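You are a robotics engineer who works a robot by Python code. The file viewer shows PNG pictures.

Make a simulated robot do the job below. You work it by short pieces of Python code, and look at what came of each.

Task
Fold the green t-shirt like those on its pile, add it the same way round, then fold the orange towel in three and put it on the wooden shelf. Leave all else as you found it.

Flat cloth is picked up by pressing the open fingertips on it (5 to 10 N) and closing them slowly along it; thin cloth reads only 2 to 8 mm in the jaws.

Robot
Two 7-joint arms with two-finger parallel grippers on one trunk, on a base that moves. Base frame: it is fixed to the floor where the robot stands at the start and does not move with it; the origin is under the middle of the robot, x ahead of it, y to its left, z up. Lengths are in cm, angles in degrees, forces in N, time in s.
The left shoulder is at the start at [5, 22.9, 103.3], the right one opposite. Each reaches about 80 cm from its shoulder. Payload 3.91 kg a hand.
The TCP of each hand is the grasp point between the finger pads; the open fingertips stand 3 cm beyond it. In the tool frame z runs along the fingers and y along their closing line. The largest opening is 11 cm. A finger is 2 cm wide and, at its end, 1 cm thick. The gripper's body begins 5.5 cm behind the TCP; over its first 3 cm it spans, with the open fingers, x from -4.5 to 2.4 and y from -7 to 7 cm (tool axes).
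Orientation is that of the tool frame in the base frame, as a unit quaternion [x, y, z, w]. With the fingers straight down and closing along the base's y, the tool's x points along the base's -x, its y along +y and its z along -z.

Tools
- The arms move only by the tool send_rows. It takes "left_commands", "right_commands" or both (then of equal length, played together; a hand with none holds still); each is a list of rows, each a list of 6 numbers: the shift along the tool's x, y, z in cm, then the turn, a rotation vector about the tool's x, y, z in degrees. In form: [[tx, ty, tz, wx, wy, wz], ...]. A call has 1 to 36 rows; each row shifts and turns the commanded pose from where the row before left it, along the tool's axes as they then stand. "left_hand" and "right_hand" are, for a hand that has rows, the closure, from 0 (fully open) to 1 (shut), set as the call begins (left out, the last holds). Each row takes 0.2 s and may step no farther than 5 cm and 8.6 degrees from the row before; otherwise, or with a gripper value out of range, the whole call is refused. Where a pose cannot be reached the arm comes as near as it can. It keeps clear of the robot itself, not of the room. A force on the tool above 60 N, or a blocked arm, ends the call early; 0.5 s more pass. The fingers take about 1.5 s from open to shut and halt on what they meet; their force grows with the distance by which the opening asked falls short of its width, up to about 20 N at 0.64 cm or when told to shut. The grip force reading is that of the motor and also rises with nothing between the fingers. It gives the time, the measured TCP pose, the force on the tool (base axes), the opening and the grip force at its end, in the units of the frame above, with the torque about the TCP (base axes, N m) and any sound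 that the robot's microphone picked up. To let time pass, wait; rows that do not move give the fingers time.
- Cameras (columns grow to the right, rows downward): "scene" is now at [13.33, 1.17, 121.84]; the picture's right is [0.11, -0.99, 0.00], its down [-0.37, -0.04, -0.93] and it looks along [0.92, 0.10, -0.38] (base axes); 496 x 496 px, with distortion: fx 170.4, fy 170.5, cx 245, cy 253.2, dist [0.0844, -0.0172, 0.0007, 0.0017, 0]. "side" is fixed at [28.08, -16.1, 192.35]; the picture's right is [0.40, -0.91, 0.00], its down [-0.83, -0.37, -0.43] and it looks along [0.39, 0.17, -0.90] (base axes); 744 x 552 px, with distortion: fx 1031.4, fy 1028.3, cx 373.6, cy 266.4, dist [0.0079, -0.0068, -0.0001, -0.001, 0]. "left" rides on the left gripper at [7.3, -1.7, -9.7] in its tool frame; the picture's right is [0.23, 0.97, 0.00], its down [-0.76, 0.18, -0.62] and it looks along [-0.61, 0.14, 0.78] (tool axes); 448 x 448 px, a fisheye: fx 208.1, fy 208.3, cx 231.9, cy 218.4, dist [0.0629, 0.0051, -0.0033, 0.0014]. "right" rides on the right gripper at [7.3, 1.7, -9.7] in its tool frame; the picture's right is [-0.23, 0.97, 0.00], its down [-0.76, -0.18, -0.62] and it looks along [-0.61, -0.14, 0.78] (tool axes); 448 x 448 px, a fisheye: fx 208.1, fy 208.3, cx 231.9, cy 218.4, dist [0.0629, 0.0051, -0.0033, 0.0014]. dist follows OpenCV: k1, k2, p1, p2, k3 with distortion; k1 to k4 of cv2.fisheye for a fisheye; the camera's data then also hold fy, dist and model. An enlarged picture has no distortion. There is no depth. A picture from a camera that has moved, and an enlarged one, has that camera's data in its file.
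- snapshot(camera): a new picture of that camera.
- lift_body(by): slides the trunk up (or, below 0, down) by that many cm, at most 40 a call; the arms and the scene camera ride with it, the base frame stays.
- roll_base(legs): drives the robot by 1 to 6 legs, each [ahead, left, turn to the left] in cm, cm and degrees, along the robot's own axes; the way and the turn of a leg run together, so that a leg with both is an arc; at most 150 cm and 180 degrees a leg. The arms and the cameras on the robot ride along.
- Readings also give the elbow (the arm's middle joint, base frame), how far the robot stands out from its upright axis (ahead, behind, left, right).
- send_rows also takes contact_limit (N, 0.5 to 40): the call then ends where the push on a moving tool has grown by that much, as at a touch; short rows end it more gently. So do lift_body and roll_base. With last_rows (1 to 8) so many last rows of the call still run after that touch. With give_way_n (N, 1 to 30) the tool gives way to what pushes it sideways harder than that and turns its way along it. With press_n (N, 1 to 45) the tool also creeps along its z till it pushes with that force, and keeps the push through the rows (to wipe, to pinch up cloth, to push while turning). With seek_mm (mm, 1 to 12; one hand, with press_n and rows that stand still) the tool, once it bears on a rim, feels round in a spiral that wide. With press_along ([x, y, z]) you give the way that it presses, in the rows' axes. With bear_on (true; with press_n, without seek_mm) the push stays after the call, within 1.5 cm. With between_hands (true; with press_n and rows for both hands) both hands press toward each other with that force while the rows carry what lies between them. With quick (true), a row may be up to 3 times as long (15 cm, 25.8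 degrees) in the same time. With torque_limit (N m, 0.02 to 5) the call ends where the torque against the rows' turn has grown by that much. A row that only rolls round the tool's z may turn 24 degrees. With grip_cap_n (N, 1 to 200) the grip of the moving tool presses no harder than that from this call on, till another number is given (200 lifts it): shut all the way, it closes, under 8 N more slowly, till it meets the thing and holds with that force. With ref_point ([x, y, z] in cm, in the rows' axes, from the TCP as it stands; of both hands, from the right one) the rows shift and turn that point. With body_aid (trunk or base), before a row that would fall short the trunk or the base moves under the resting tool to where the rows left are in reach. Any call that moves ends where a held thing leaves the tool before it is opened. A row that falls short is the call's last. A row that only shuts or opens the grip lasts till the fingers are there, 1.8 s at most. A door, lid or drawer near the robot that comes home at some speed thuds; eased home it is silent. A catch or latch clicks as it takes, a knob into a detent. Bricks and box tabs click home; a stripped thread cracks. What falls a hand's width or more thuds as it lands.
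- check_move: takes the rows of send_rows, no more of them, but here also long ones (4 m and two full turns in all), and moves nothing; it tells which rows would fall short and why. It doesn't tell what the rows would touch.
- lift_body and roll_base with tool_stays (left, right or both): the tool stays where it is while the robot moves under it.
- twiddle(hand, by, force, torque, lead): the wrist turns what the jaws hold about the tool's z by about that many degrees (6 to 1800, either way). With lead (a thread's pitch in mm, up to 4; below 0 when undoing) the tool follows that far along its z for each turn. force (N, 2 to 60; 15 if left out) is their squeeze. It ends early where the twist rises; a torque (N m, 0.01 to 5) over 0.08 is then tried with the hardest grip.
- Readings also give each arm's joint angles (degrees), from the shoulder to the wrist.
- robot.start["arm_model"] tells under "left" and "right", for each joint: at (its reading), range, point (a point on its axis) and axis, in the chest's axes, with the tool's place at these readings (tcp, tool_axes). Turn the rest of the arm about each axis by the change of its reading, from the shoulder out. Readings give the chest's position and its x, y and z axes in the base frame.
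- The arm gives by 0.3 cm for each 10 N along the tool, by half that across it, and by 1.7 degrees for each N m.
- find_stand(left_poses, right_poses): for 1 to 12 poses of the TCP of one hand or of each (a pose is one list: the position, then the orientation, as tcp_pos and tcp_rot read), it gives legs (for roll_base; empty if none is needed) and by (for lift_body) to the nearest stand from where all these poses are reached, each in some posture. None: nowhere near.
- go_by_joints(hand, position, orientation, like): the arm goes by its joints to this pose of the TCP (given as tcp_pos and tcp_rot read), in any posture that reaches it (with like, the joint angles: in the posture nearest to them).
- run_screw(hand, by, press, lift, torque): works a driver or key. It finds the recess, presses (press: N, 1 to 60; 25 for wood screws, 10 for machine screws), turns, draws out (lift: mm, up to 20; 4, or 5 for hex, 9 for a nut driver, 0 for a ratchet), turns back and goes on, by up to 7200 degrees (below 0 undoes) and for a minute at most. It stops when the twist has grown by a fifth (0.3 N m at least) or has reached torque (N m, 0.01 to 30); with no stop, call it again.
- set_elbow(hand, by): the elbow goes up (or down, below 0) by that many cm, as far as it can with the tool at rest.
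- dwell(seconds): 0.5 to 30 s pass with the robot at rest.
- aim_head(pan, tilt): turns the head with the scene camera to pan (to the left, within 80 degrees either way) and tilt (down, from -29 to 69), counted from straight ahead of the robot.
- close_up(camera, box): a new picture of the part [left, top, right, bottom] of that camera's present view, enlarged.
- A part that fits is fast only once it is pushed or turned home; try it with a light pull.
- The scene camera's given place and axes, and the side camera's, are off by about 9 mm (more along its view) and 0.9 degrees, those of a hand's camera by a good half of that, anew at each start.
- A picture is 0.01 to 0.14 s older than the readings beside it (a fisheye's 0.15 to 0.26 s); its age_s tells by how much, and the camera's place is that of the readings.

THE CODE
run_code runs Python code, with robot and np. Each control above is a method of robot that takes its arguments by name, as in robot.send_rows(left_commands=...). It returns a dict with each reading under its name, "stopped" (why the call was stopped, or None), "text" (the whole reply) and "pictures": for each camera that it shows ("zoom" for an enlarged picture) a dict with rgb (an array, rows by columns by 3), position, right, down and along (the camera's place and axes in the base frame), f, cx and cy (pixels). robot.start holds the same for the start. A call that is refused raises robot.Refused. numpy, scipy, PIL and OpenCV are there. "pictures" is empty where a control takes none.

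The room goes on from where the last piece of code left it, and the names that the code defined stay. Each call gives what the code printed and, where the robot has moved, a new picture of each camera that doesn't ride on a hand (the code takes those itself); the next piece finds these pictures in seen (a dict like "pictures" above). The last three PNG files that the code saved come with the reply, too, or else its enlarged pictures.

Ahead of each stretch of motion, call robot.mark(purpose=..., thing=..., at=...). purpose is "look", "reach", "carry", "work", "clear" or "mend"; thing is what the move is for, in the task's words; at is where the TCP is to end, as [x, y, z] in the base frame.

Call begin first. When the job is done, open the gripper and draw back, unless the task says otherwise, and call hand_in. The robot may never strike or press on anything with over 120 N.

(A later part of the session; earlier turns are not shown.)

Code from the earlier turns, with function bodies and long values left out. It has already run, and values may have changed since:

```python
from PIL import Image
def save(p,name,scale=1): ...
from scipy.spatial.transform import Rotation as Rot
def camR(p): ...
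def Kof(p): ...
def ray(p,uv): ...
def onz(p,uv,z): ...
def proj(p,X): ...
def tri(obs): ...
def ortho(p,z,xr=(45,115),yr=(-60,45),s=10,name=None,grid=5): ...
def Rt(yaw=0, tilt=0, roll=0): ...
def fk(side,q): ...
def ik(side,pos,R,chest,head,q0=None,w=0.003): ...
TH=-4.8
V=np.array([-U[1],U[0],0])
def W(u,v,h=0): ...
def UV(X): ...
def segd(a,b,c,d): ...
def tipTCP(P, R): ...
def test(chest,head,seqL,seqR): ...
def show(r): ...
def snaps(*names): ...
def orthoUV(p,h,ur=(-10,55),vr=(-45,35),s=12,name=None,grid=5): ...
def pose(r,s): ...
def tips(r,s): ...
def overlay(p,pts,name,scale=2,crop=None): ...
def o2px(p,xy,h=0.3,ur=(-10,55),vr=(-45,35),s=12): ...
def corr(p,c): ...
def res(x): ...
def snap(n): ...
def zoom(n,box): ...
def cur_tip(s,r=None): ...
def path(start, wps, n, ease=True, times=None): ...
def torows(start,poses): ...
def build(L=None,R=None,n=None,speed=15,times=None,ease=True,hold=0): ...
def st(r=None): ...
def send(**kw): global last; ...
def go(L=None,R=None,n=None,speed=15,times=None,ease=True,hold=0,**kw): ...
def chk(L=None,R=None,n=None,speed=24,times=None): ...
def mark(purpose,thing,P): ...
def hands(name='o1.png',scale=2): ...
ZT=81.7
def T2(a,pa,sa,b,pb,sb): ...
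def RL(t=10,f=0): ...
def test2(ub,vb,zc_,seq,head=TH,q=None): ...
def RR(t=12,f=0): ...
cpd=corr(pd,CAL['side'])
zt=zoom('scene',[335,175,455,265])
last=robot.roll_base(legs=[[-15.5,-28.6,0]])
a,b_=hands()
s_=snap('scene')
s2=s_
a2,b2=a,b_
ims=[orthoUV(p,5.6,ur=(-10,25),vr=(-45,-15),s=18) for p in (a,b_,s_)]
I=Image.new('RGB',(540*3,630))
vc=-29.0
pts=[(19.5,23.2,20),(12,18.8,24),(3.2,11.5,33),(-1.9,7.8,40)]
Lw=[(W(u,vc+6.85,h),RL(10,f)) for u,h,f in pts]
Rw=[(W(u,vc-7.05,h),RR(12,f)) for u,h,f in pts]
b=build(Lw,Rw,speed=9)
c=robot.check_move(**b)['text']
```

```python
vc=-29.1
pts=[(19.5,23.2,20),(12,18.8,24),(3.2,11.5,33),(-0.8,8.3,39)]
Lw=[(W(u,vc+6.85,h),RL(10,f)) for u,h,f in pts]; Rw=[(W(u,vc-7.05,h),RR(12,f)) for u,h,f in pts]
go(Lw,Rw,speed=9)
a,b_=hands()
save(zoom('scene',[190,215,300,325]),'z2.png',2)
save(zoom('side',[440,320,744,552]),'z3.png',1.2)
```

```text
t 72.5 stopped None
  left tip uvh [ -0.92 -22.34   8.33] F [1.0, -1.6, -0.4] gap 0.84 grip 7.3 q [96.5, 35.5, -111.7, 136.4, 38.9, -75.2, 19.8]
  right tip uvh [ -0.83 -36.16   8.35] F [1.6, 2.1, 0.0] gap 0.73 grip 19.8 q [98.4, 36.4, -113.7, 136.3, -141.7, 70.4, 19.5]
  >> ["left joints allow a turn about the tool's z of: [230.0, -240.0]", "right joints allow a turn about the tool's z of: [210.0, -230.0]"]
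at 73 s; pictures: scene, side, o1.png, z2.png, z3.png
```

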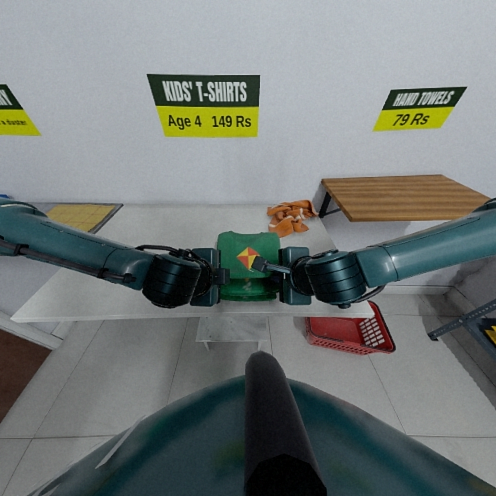

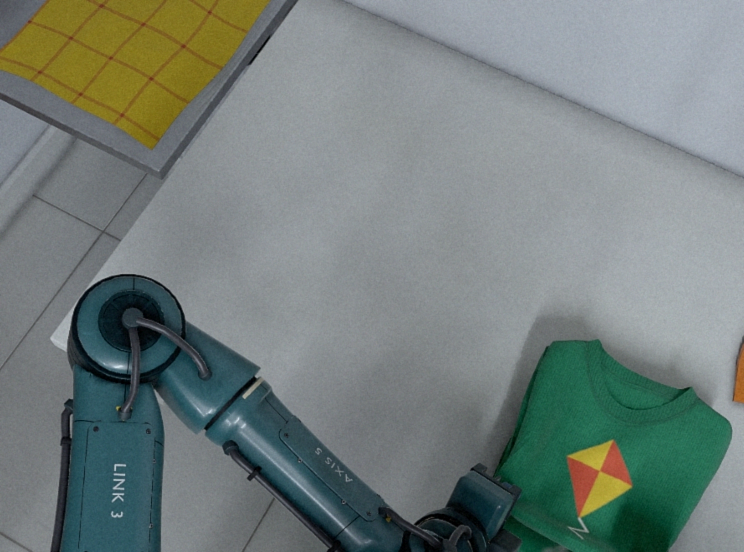

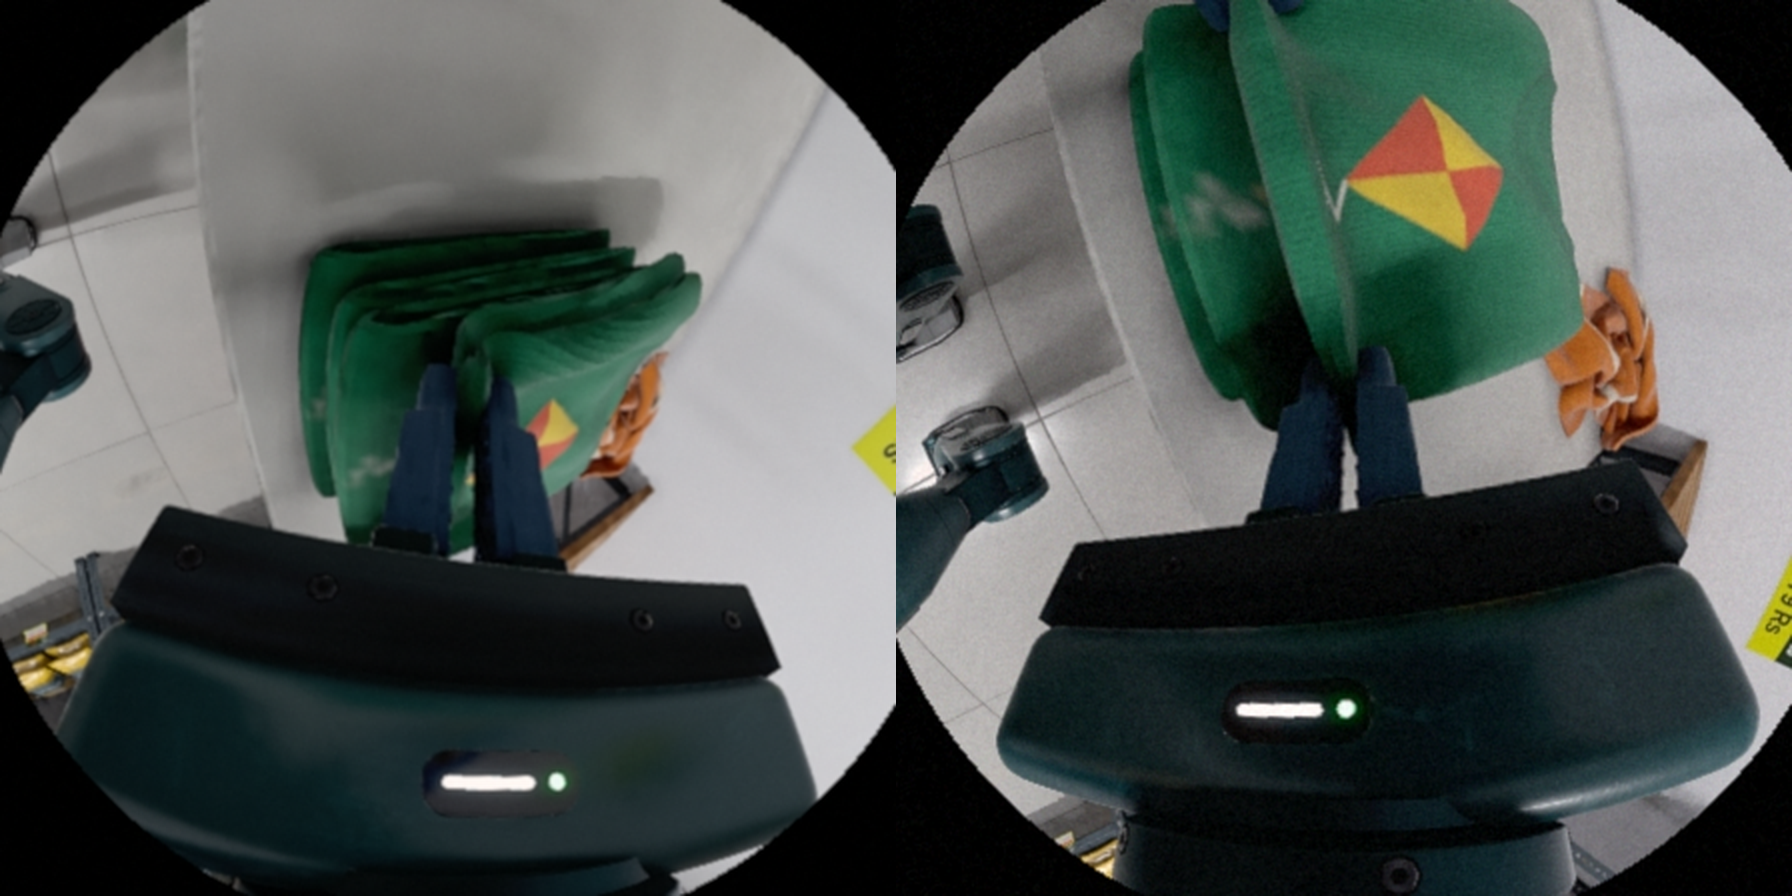

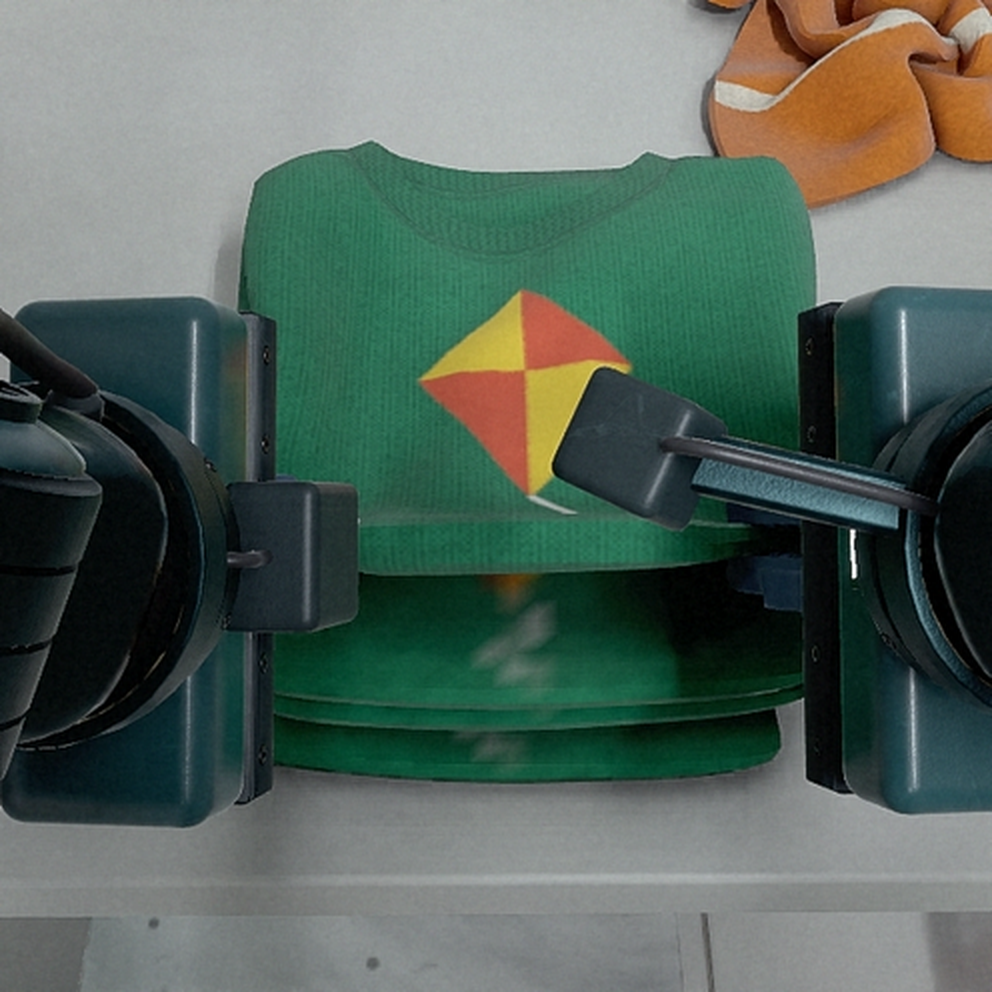

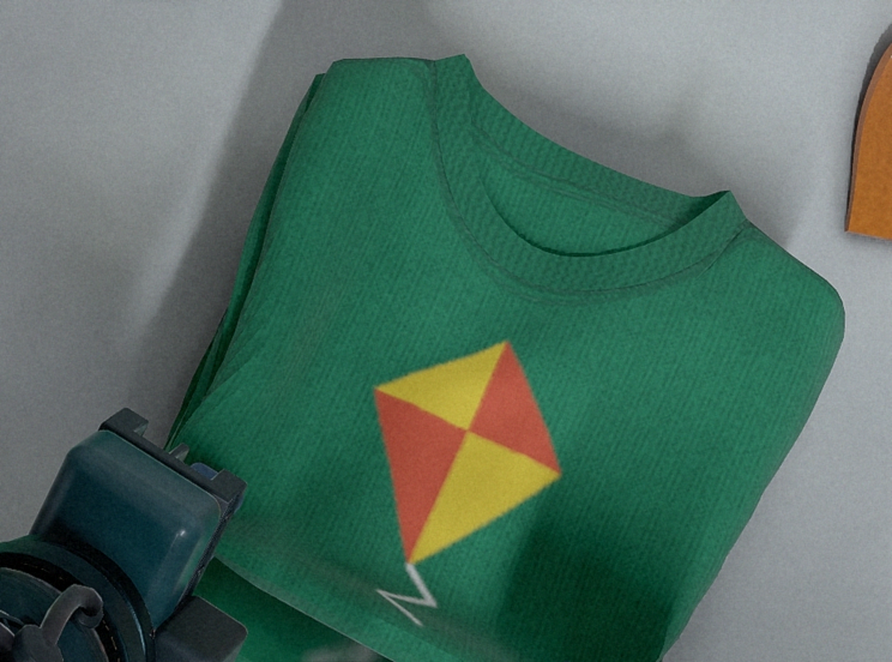

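```python
def pilecmp(h=8.0):
    d=snap('side'); s_=snap('scene')
    ims=[orthoUV(cpd,5.6,ur=(-10,25),vr=(-45,-15),s=18),orthoUV(d,h,ur=(-10,25),vr=(-45,-15),s=18),orthoUV(s_,h,ur=(-10,25),vr=(-45,-15),s=18)]
    I=Image.new('RGB',(540*3,630)); [I.paste(m,(540*i,0)) for i,m in enumerate(ims)]; I.save('o1.png')
pilecmp()
```

```text
at 73 s; pictures: o1.png
```

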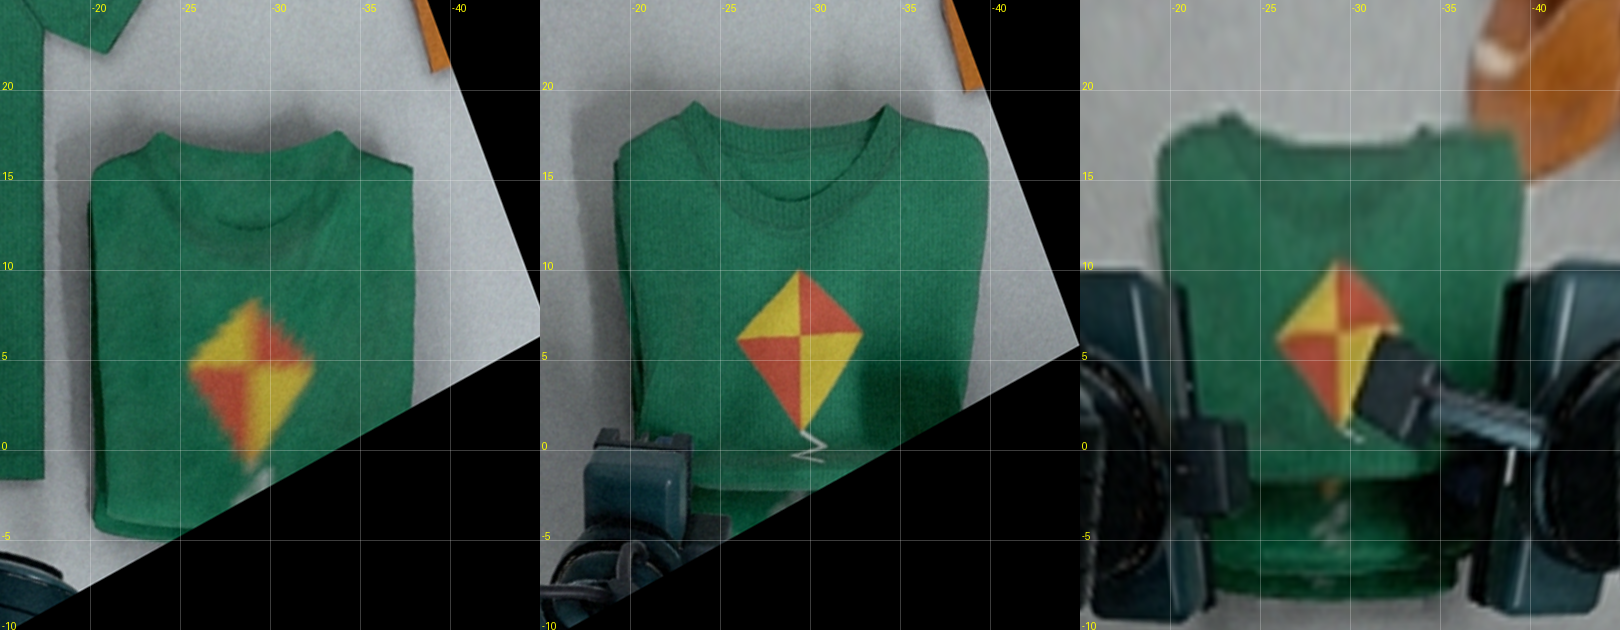

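```python
vc=-28.7
Lw=[(W(-2.5,vc+6.85,7.7),RL(10,38))]; Rw=[(W(-2.5,vc-7.05,7.7),RR(12,38))]
b=build(Lw,Rw,n=5); print(robot.check_move(**b)['text'])
L2=Lw+[(W(-2.7,vc+7.0,7.9),RL(10,38)),(W(-4.5,vc+9.5,11.5),RL(10,30))]; R2=Rw+[(W(-2.7,vc-7.2,7.9),RR(12,38)),(W(-4.5,vc-9.7,11.5),RR(12,30))]
chk(L2,R2)
send(**b)
a,b_=hands(); pilecmp()
```

```text
every row is in reach
2 rows: every row is in reach
t 74.1 stopped None
  left tip uvh [ -2.42 -21.87   7.65] F [1.4, -1.8, -0.3] gap 0.84 grip 7.6 q [96.7, 36.0, -113.0, 138.9, 38.4, -75.8, 21.6]
  right tip uvh [ -2.43 -35.76   7.69] F [1.9, 2.2, 1.0] gap 0.73 grip 20.2 q [97.1, 34.5, -113.6, 138.2, -142.6, 74.0, 22.3]
  >> ["left joints allow a turn about the tool's z of: [230.0, -240.0]", "right joints allow a turn about the tool's z of: [200.0, -230.0]"]
at 74 s; pictures: scene, side, o1.png
```

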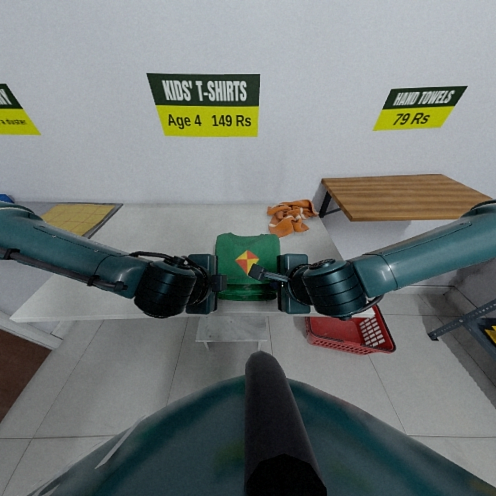

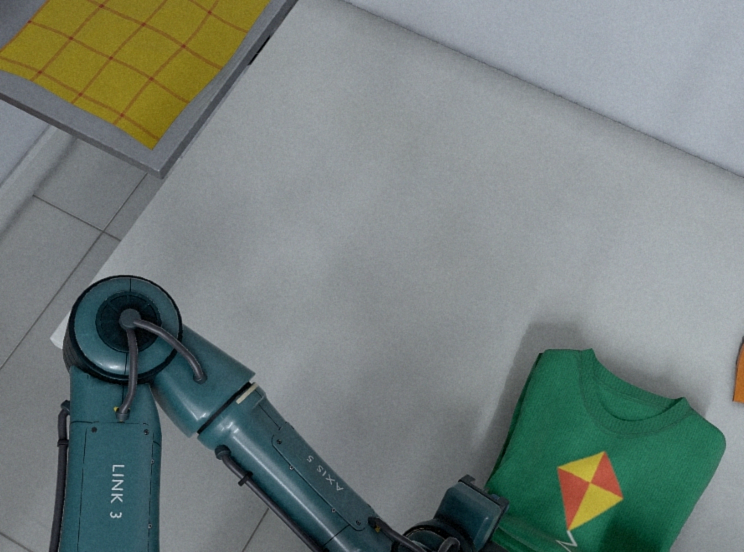

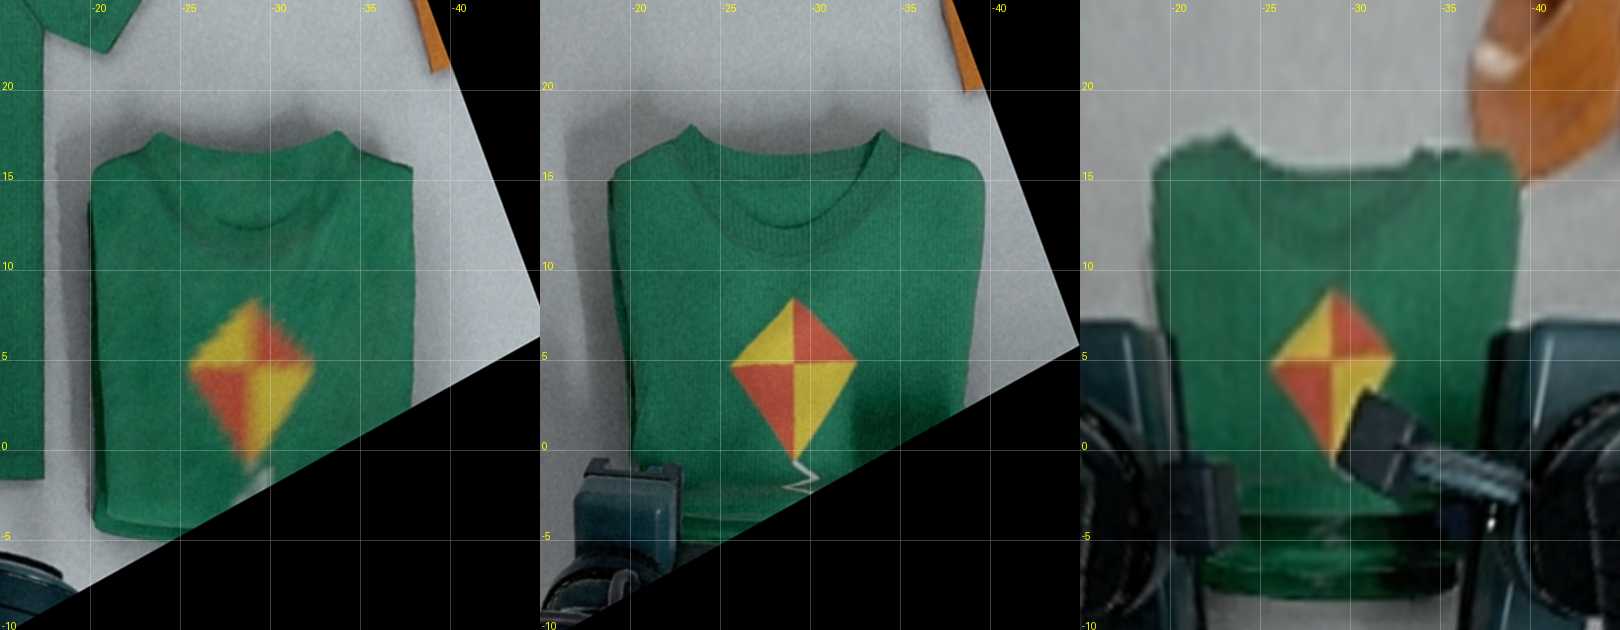

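```python
mark('clear','green t-shirt',tipTCP(W(-3,vc+14,12),RL(10,30)))
L2=[(W(-2.6,vc+7.1,7.8),RL(10,38)),(W(-3.8,vc+11.3,8.8),RL(10,34)),(W(-3,vc+14,12.5),RL(10,28))]; R2=[(W(-2.6,vc-7.3,7.8),RR(12,38)),(W(-3.8,vc-11.5,8.8),RR(12,34)),(W(-3,vc-14.2,12.5),RR(12,28))]
b=build(L2,R2,n=9,times=[2.5,6.5,9],ease=False); c=robot.check_move(**b)['text']; print(c)
if 'every row' in c:
    send(**b,left_hand=0.68,right_hand=0.68)
    a,b_=hands('o2.png'); pilecmp()
    save(zoom('scene',[200,220,296,316]),'z2.png',2)
```

```text
every row is in reach
t 76.3 stopped None
  left tip uvh [ -3.02 -14.63  12.56] F [0.6, -0.6, -0.4] gap 3.56 grip 0.1 q [108.7, 56.0, -109.9, 141.0, 64.8, -67.4, -1.0]
  right tip uvh [ -3.03 -42.93  12.45] F [1.3, 1.7, 0.0] gap 3.53 grip 0.0 q [110.3, 54.5, -112.0, 139.9, -114.7, 63.5, -1.1]
  >> ["left joints allow a turn about the tool's z of: [180.0, -180.0]", "right joints allow a turn about the tool's z of: [180.0, -180.0]"]
at 76 s; pictures: scene, side, o2.png, o1.png, z2.png
```

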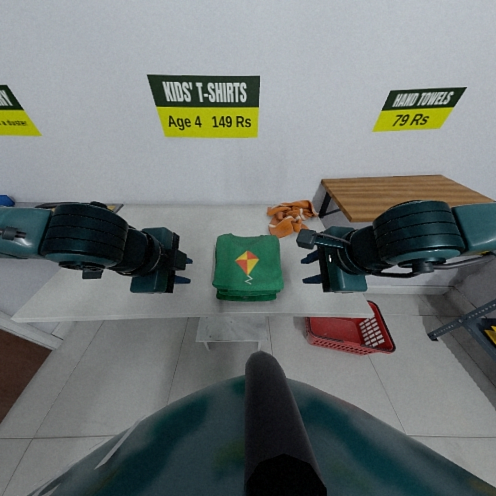

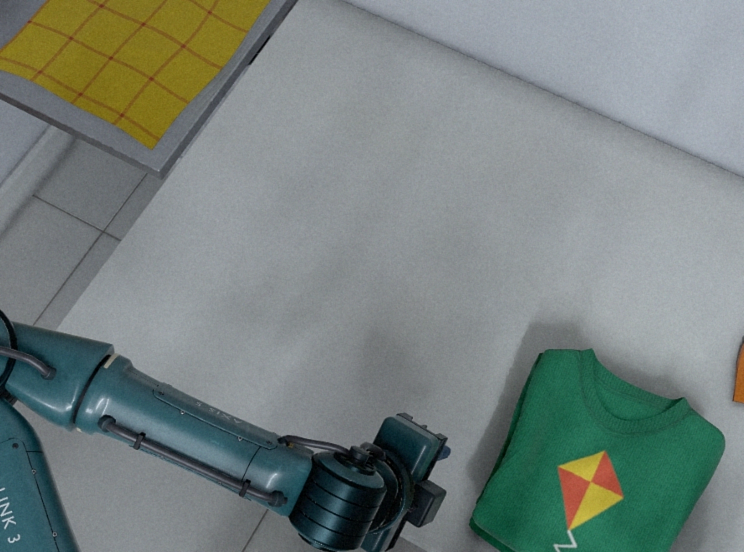

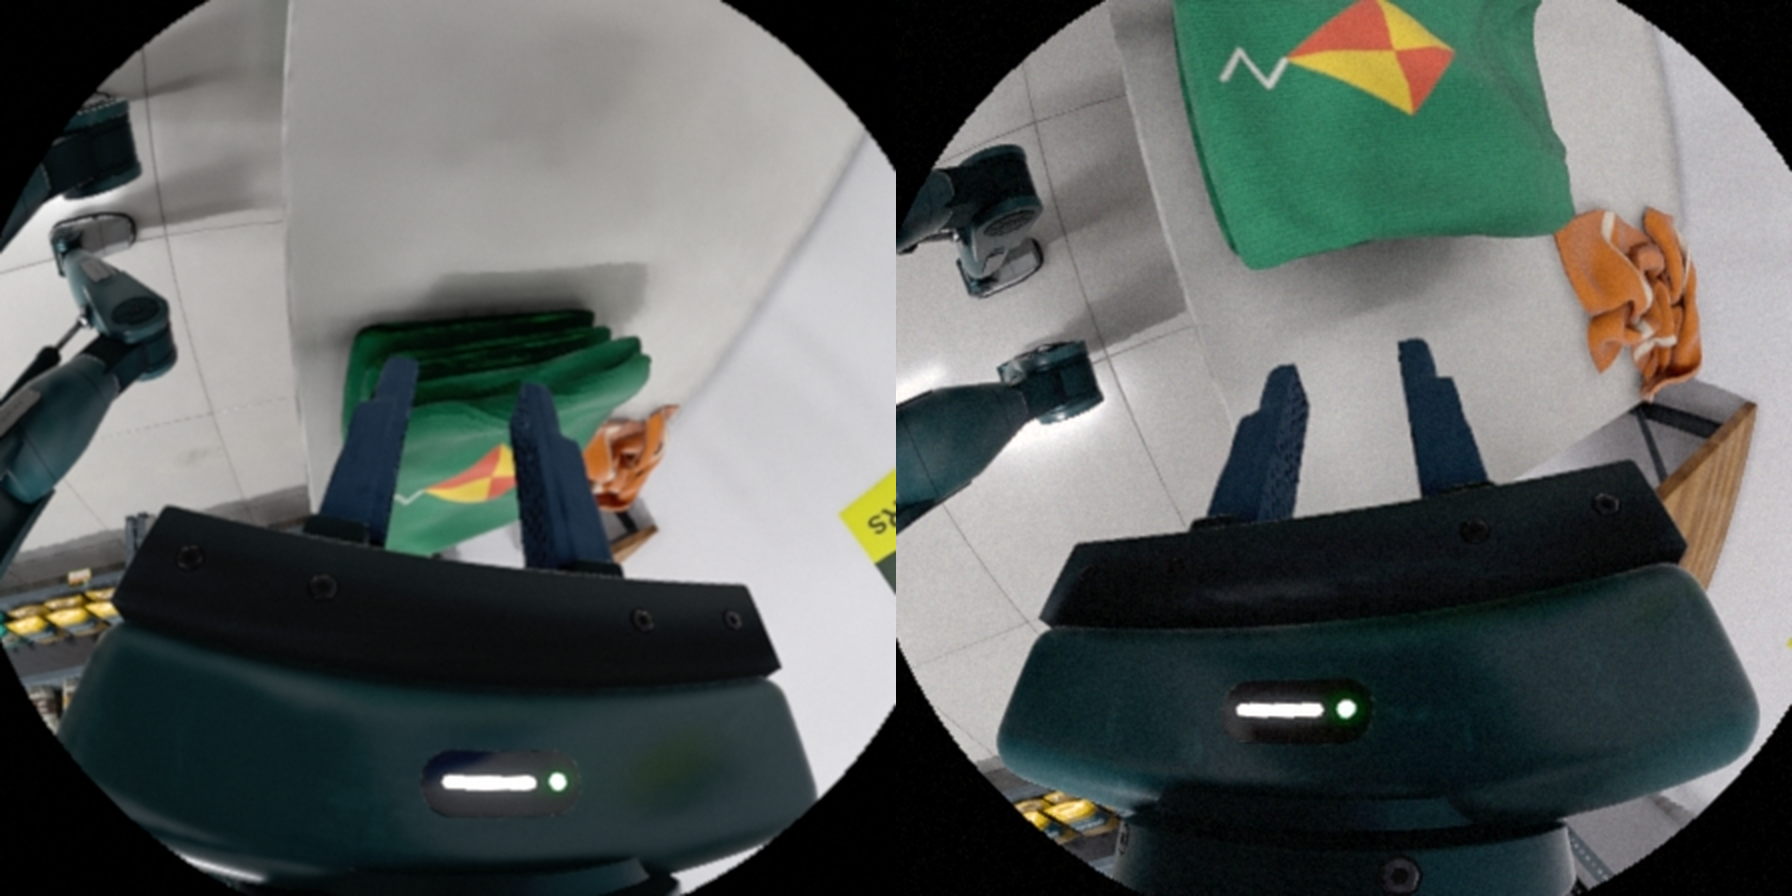

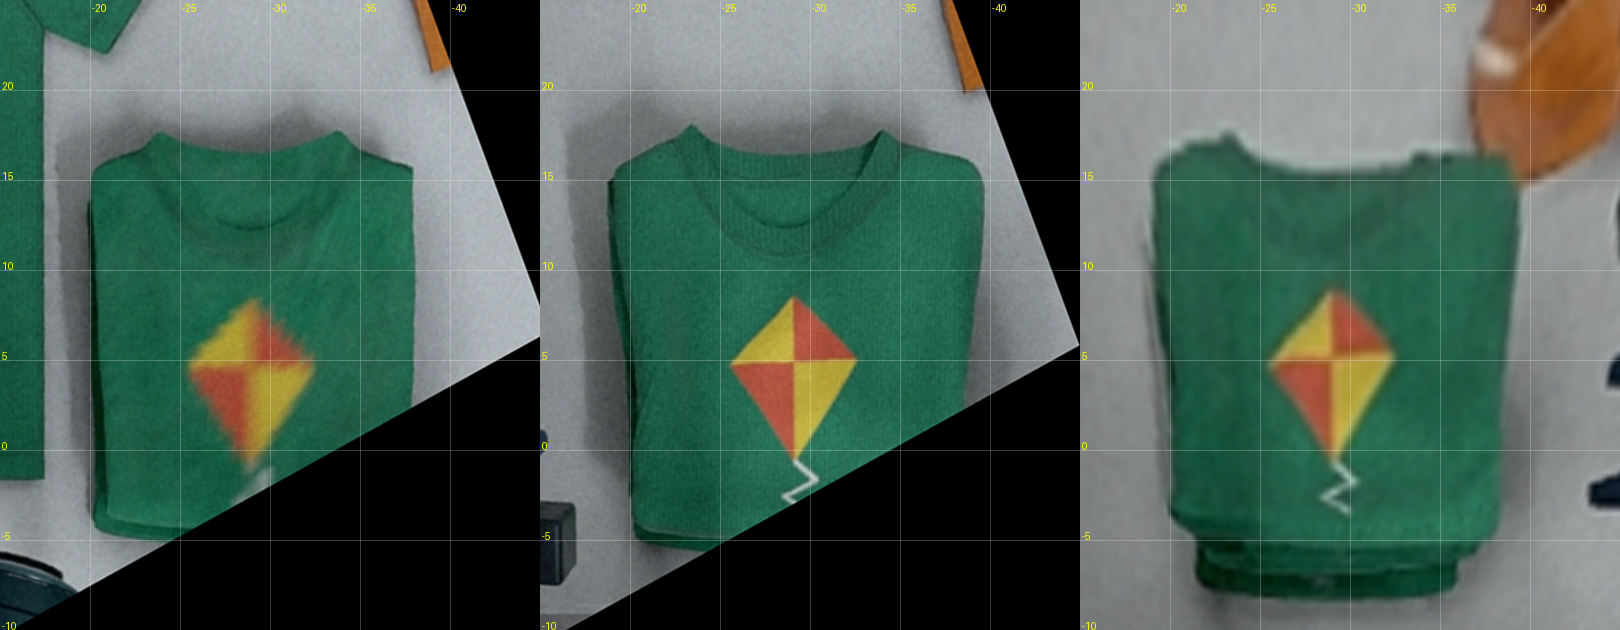

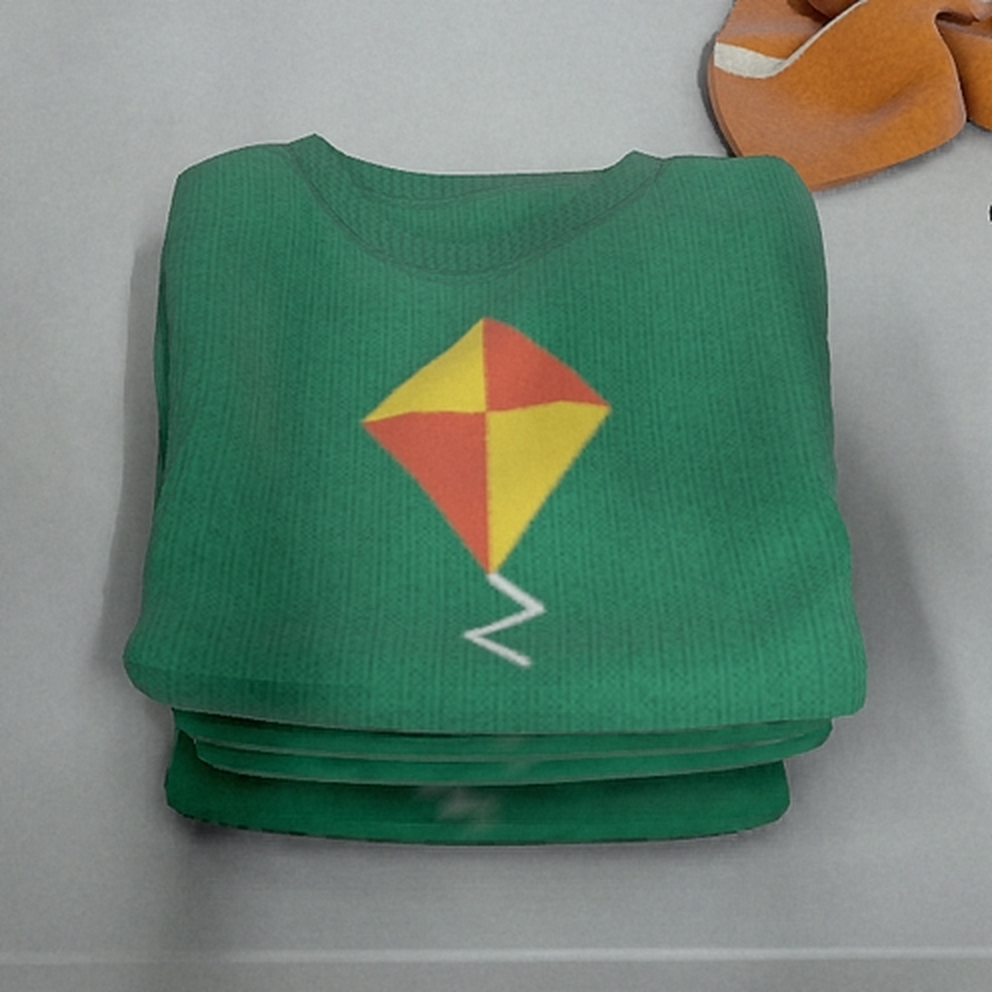

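```python
zl_=zoom('left',[250,140,340,230]); zr_=zoom('right',[150,0,350,150]); save(zl_,'z1.png',2); save(zr_,'z2.png',2)
zs=zoom('scene',[200,220,296,316]); zd=zoom('side',[440,320,744,552]); save(zd,'z3.png',1.2)
```

```text
at 76 s; pictures: z1.png, z2.png, z3.png
```

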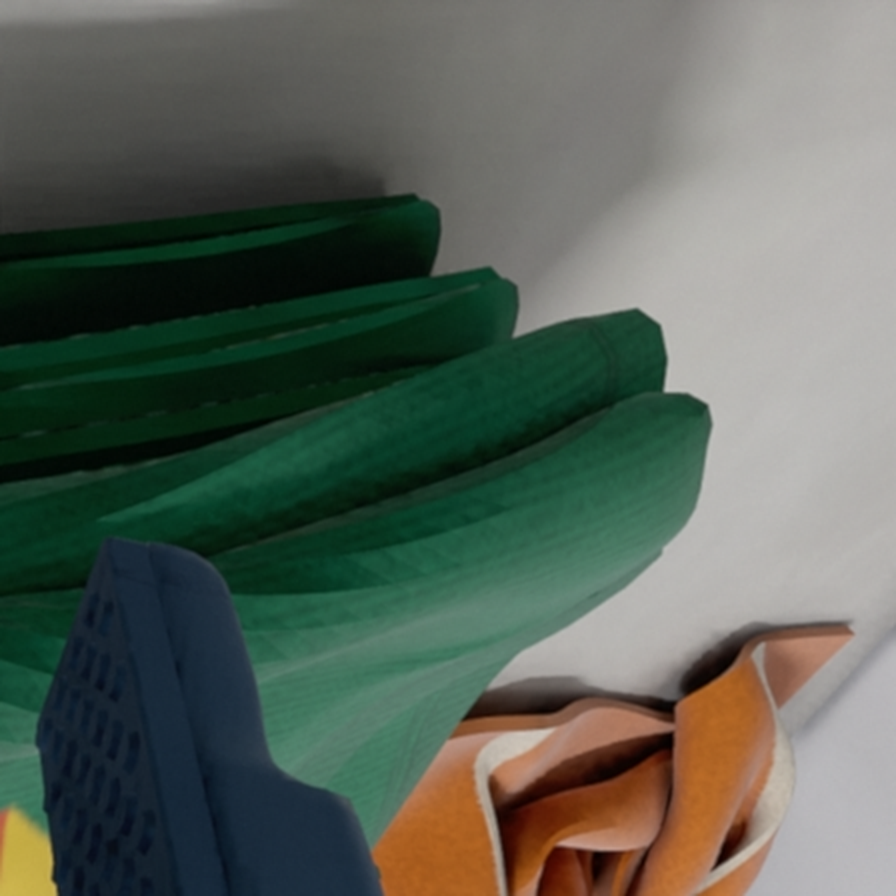

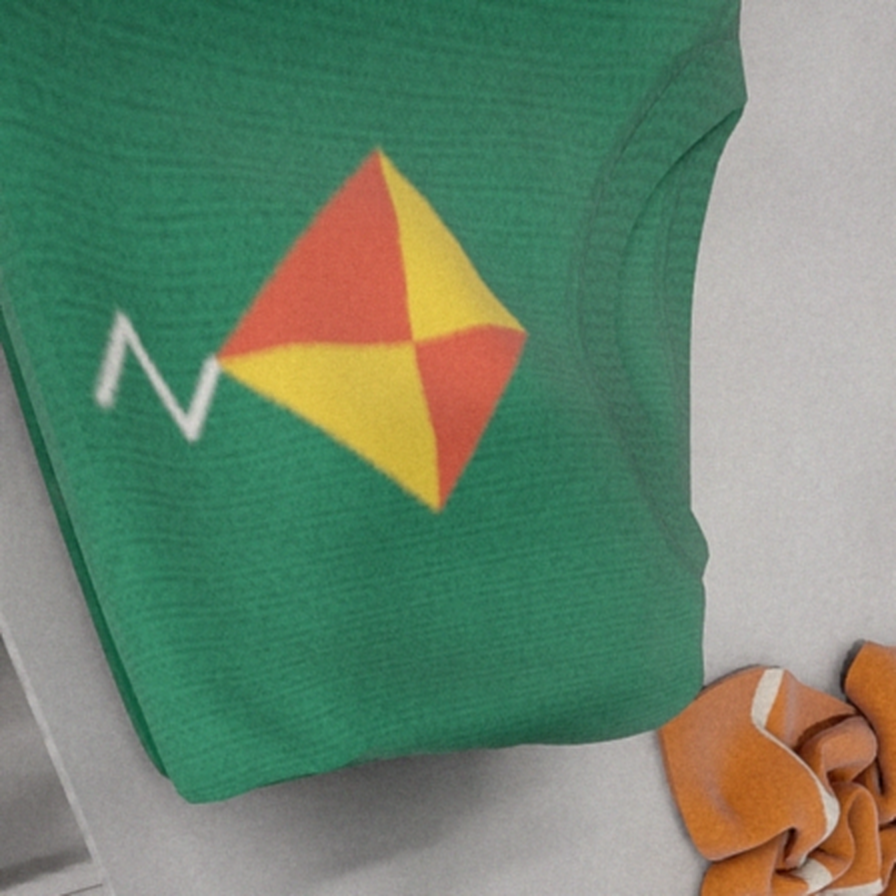

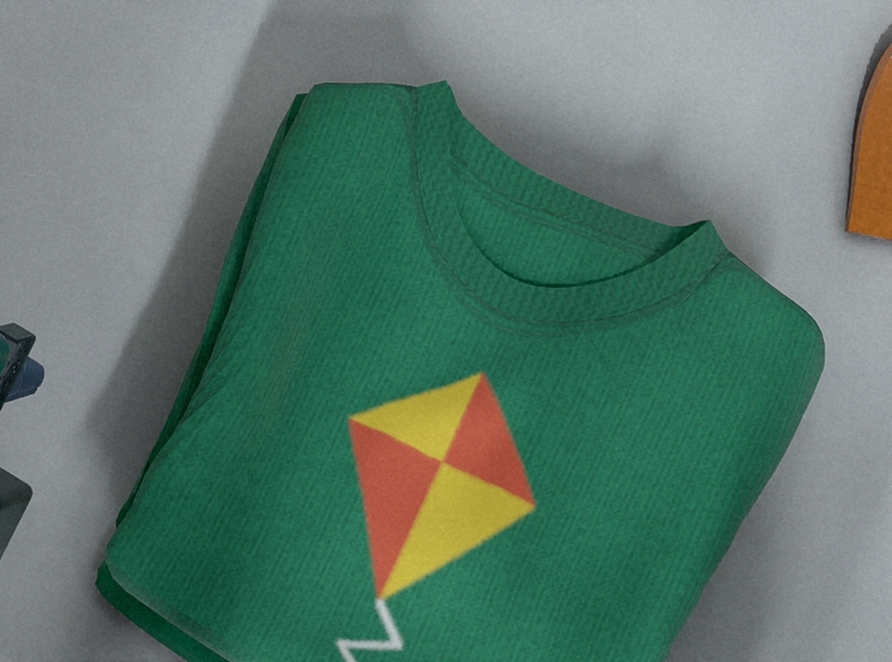

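```python
def T3(*o):
    X,e=tri([(p,np.array(xy)/s) for p,xy,s in o]); return UV(X),e
for n,a,b,c in [('ktop',(486,318),(483,373),(528,333)),('kleft',(363,422),(349,418),(379,147)),('kright',(611,409),(537,507),(440,513)),('kbot',(492,574),(380,600),(218,358)),('collarL',(315,134),(446,81),(746,100)),('collarR',(635,151),(708,220),(709,555))]:
    print(n,T3((zs,a,2),(zd,b,1.2),(zr_,c,2)))
zt2=zoom('scene',[258,185,328,250]); save(zt2,'z1.png',2)
zt3=zoom('right',[315,90,435,210]); save(zt3,'z2.png',2)
s3=snap('scene'); save(s3,'z3.png',2)
```

```text
ktop (array([  8.47, -29.09,   8.27]), [0.02, 0.03, 0.04])
kleft (array([  4.84, -25.61,   7.65]), [0.04, 0.02, 0.03])
kright (array([  5.11, -32.66,   7.92]), [0.08, 0.05, 0.06])
kbot (array([ -0.43, -29.22,   7.52]), [0.05, 0.02, 0.04])
collarL (array([ 18.43, -23.42,   7.27]), [0.07, 0.04, 0.03])
collarR (array([ 18.46, -34.25,   6.54]), [0.08, 0.06, 0.14])
at 76 s; pictures: z1.png, z2.png, z3.png
```

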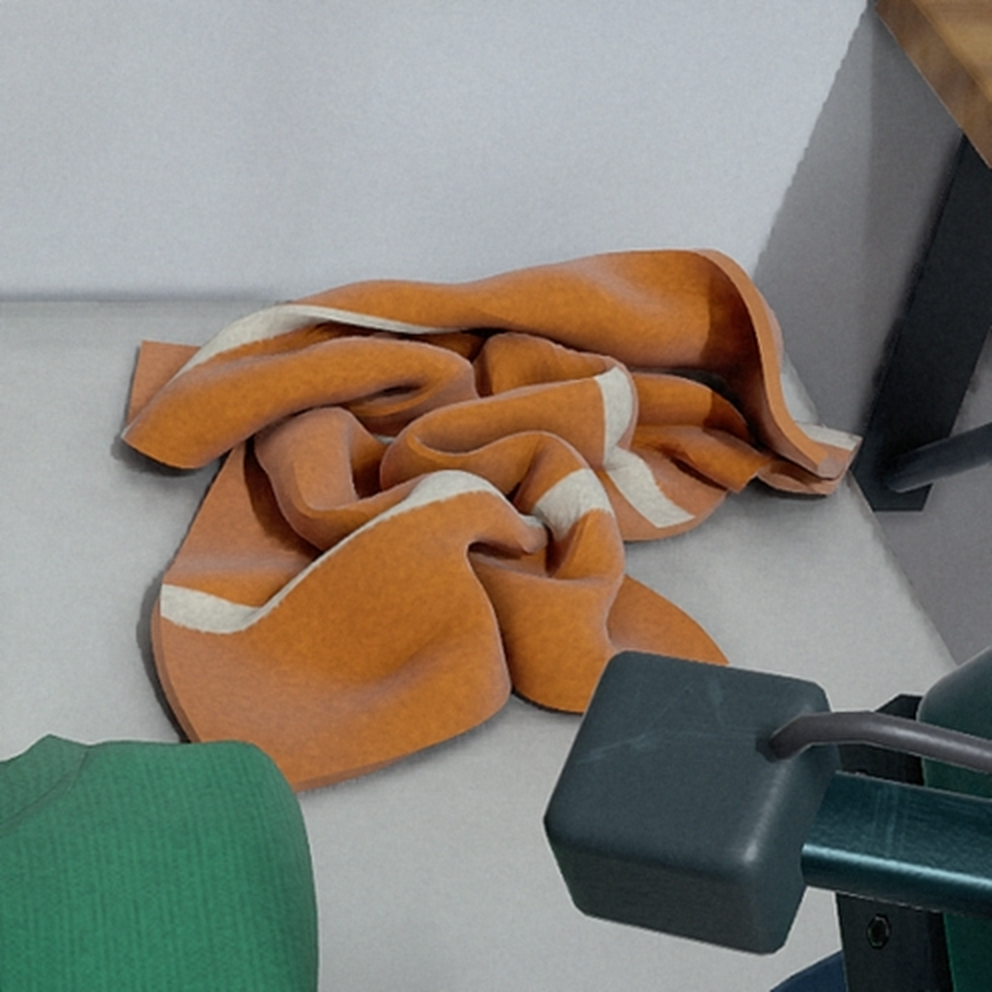

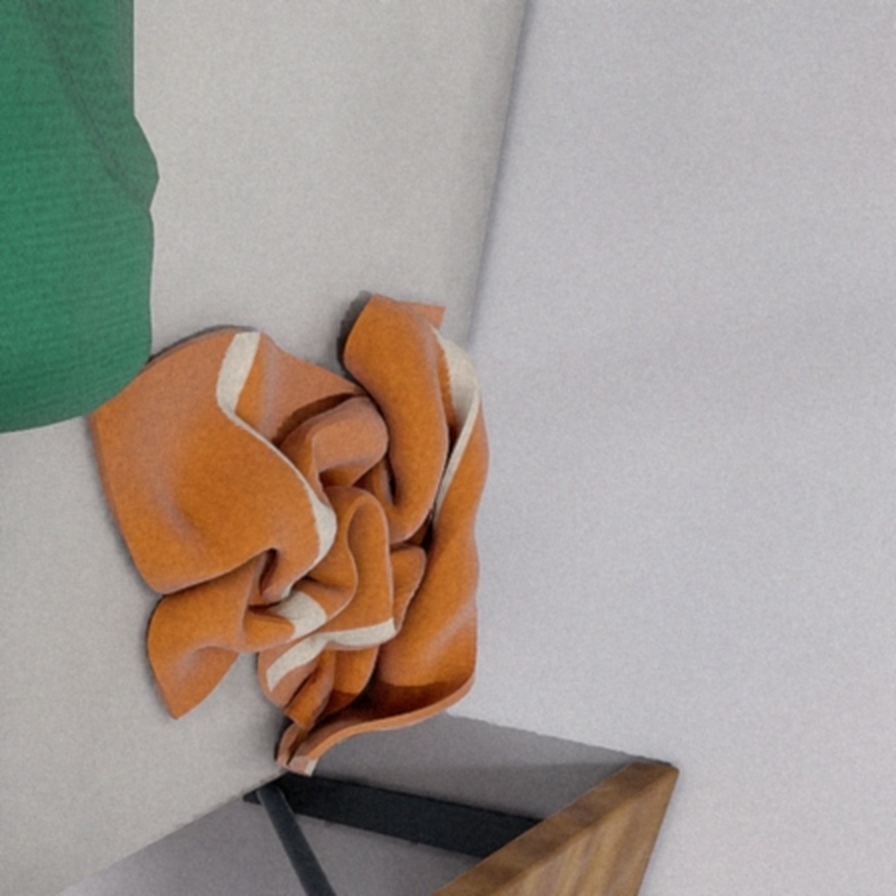

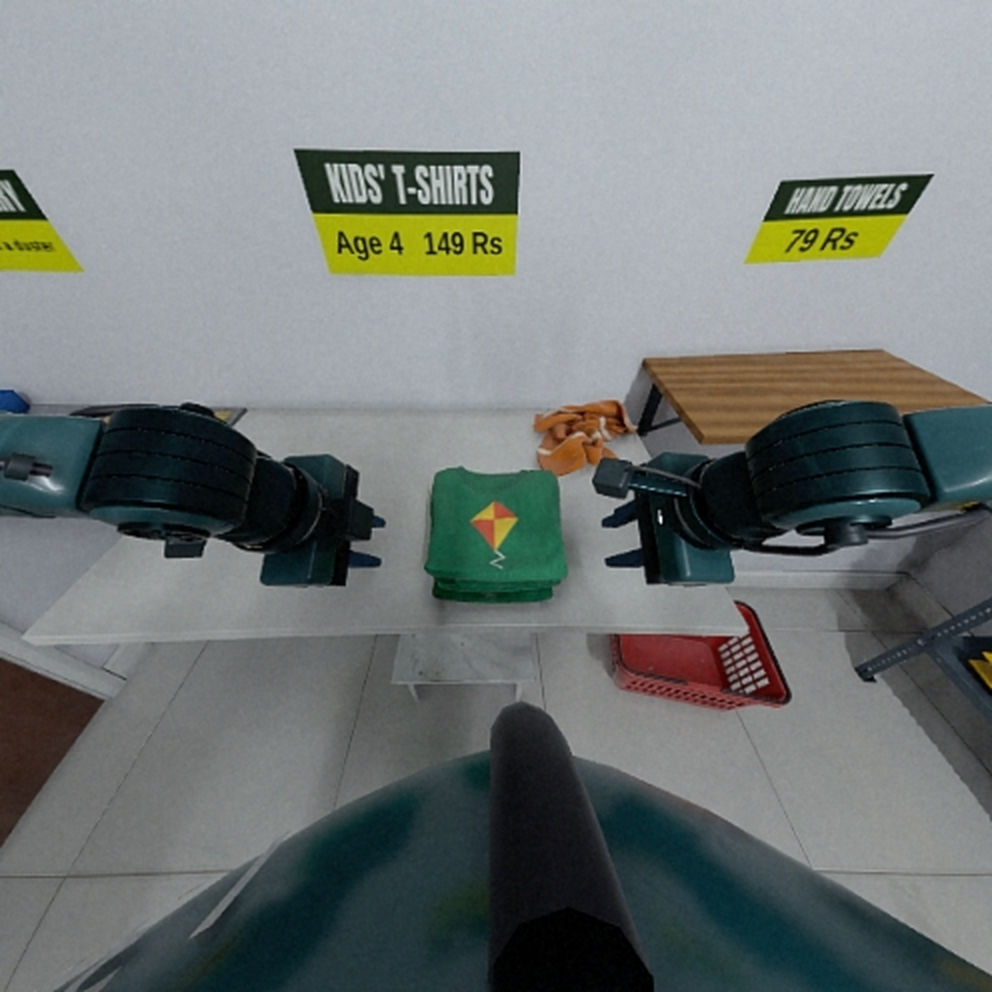

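```python
print('nearL',T3((zt,(482,745),2),(cpd,(734,401),1)))
print('nearR',T3((zt,(838,620),2),(zt3,(176,718),2)))
print('farL',T3((zt,(150,345),2),(zt2,(141,342),2),(zt3,(445,307),2)))
print('farR',T3((zt,(888,440),2),(zt2,(828,477),2),(zt3,(300,765),2)))
print('stripe L',T3((zt,(332,552),2),(zt2,(160,586),2),(zt3,(260,333),2)))
print('hump',T3((zt,(610,455),2),(zt2,(455,472),2),(zt3,(335,520),2)))
print('shelf farL',T3((zt,(847,27),2),(s3,(646,358),2),(zt3,(679,768),2)))
X=tri([(zt,(847/2,27/2)),(s3,(646/2,358/2)),(zt3,(679/2,768/2))])[0]
print('shelf',UV(onz(s2,[(323,179),(442,174.5),(351,218)],X[2])), X)
print('table right', UV(onz(s2,[(375,315),(318,215),(12,319)],ZT)))
ims=[orthoUV(p,0.6,ur=(15,55),vr=(-70,-32),s=16) for p in (zt,zt3,b2)]
I=Image.new('RGB',(608*3,640)); [I.paste(m,(608*i,0)) for i,m in enumerate(ims)]; I.save('o1.png')
```

```text
nearL (array([ 23.63, -40.09,  -0.08]), [0.0, 0.0])
nearR (array([ 30.04, -55.76,   0.11]), [0.23, 0.23])
farL (array([ 48.24, -39.83,   0.22]), [0.15, 0.26, 0.4])
farR (array([ 35.73, -59.42,   3.1 ]), [0.23, 0.53, 0.42])
stripe L (array([ 32.09, -38.88,   1.32]), [0.13, 0.24, 0.31])
hump (array([ 32.91, -46.94,   4.69]), [0.12, 0.11, 0.2])
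shelf farL (array([ 52.11, -63.8 ,  11.76]), [0.31, 0.36, 0.53])
shelf [[  50.9   -63.56   11.76]
 [  51.06 -112.55   11.76]
 [  19.76  -62.94   11.76]] [103.89 -64.79  93.46]
table right [[ -7.34 -62.2    0.  ]
 [ 40.17 -61.96   0.  ]
 [ -7.73  30.34   0.  ]]
at 76 s; pictures: o1.png
```

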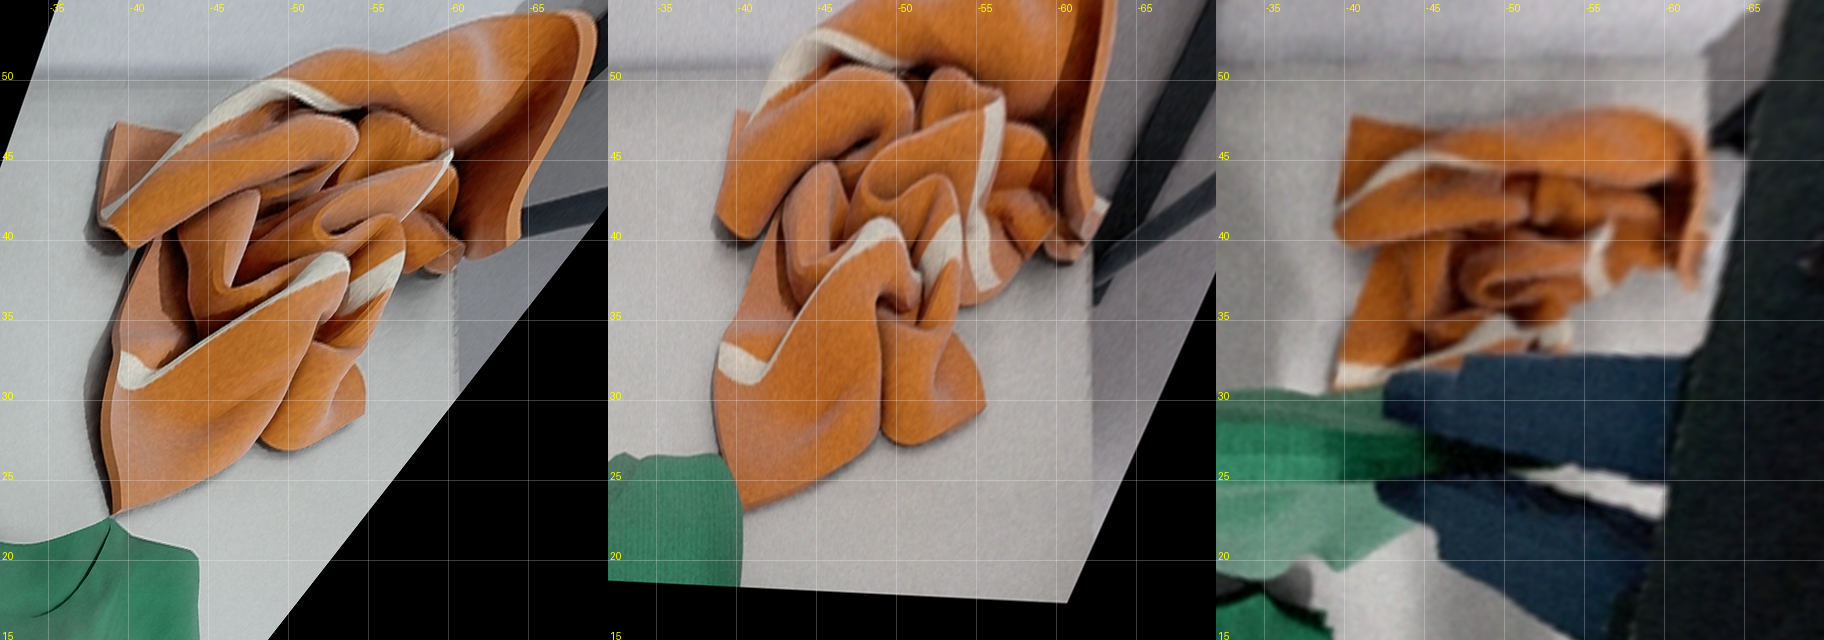

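```python
def RH(yaw=0,t=0,f=0):
    # closing axis along heading 'yaw' (from u); camera on the +v side; t: fingers lean to -v; f: fingers lean forward
    return Rot.from_euler('z',yaw,degrees=True)*Rot.from_rotvec(-V*np.radians(f))*Rt(TH-90,t)
test2(-27,-36,113.2,[((W(26.8,-41.3,h),RH(12,12)),(W(31.5,-53,h),RH(28,-12))) for h in (8,0.5)])
mark('reach','orange towel',tipTCP(W(31.5,-53,0.6),RH(28,-12)))
last=robot.roll_base(legs=[[15,-7,0]]); st(); print(last['robot x, y, heading'],UV(np.array(last['chest position'])))
zt4=zoom('scene',[240,185,340,285]); save(zt4,'z1.png',2)
a,b_=hands()
```

```text
eL 0.0 eR 0.0 d 13.8 L [ 90.   6. -94.  66.  95. -75. -19.] [  9. -12.  31.] R [ 89.  26. -93.  56. -77.  87. -88.] [  7. -71.  31.]
eL 0.0 eR 0.0 d 13.8 L [ 83.   4. -97.  62.  92. -68. -21.] [  9. -13.  27.] R [ 82.  24. -94.  53. -79.  80. -91.] [  7. -70.  27.]
t 77.9 stopped None
  left tip uvh [ 11.57 -21.86  12.52] F [0.5, -0.9, -0.3] gap 3.56 grip 0.1 q [108.7, 56.0, -109.9, 140.8, 65.1, -67.4, -1.1]
  right tip uvh [ 11.6  -50.09  12.45] F [1.3, 1.4, -0.4] gap 3.53 grip 0.0 q [110.2, 54.4, -112.0, 139.8, -114.7, 63.6, -1.0]
[26.69, -31.08, -5.4] [-27.58 -36.34  31.7 ]
at 78 s; pictures: scene, side, z1.png, o1.png
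```

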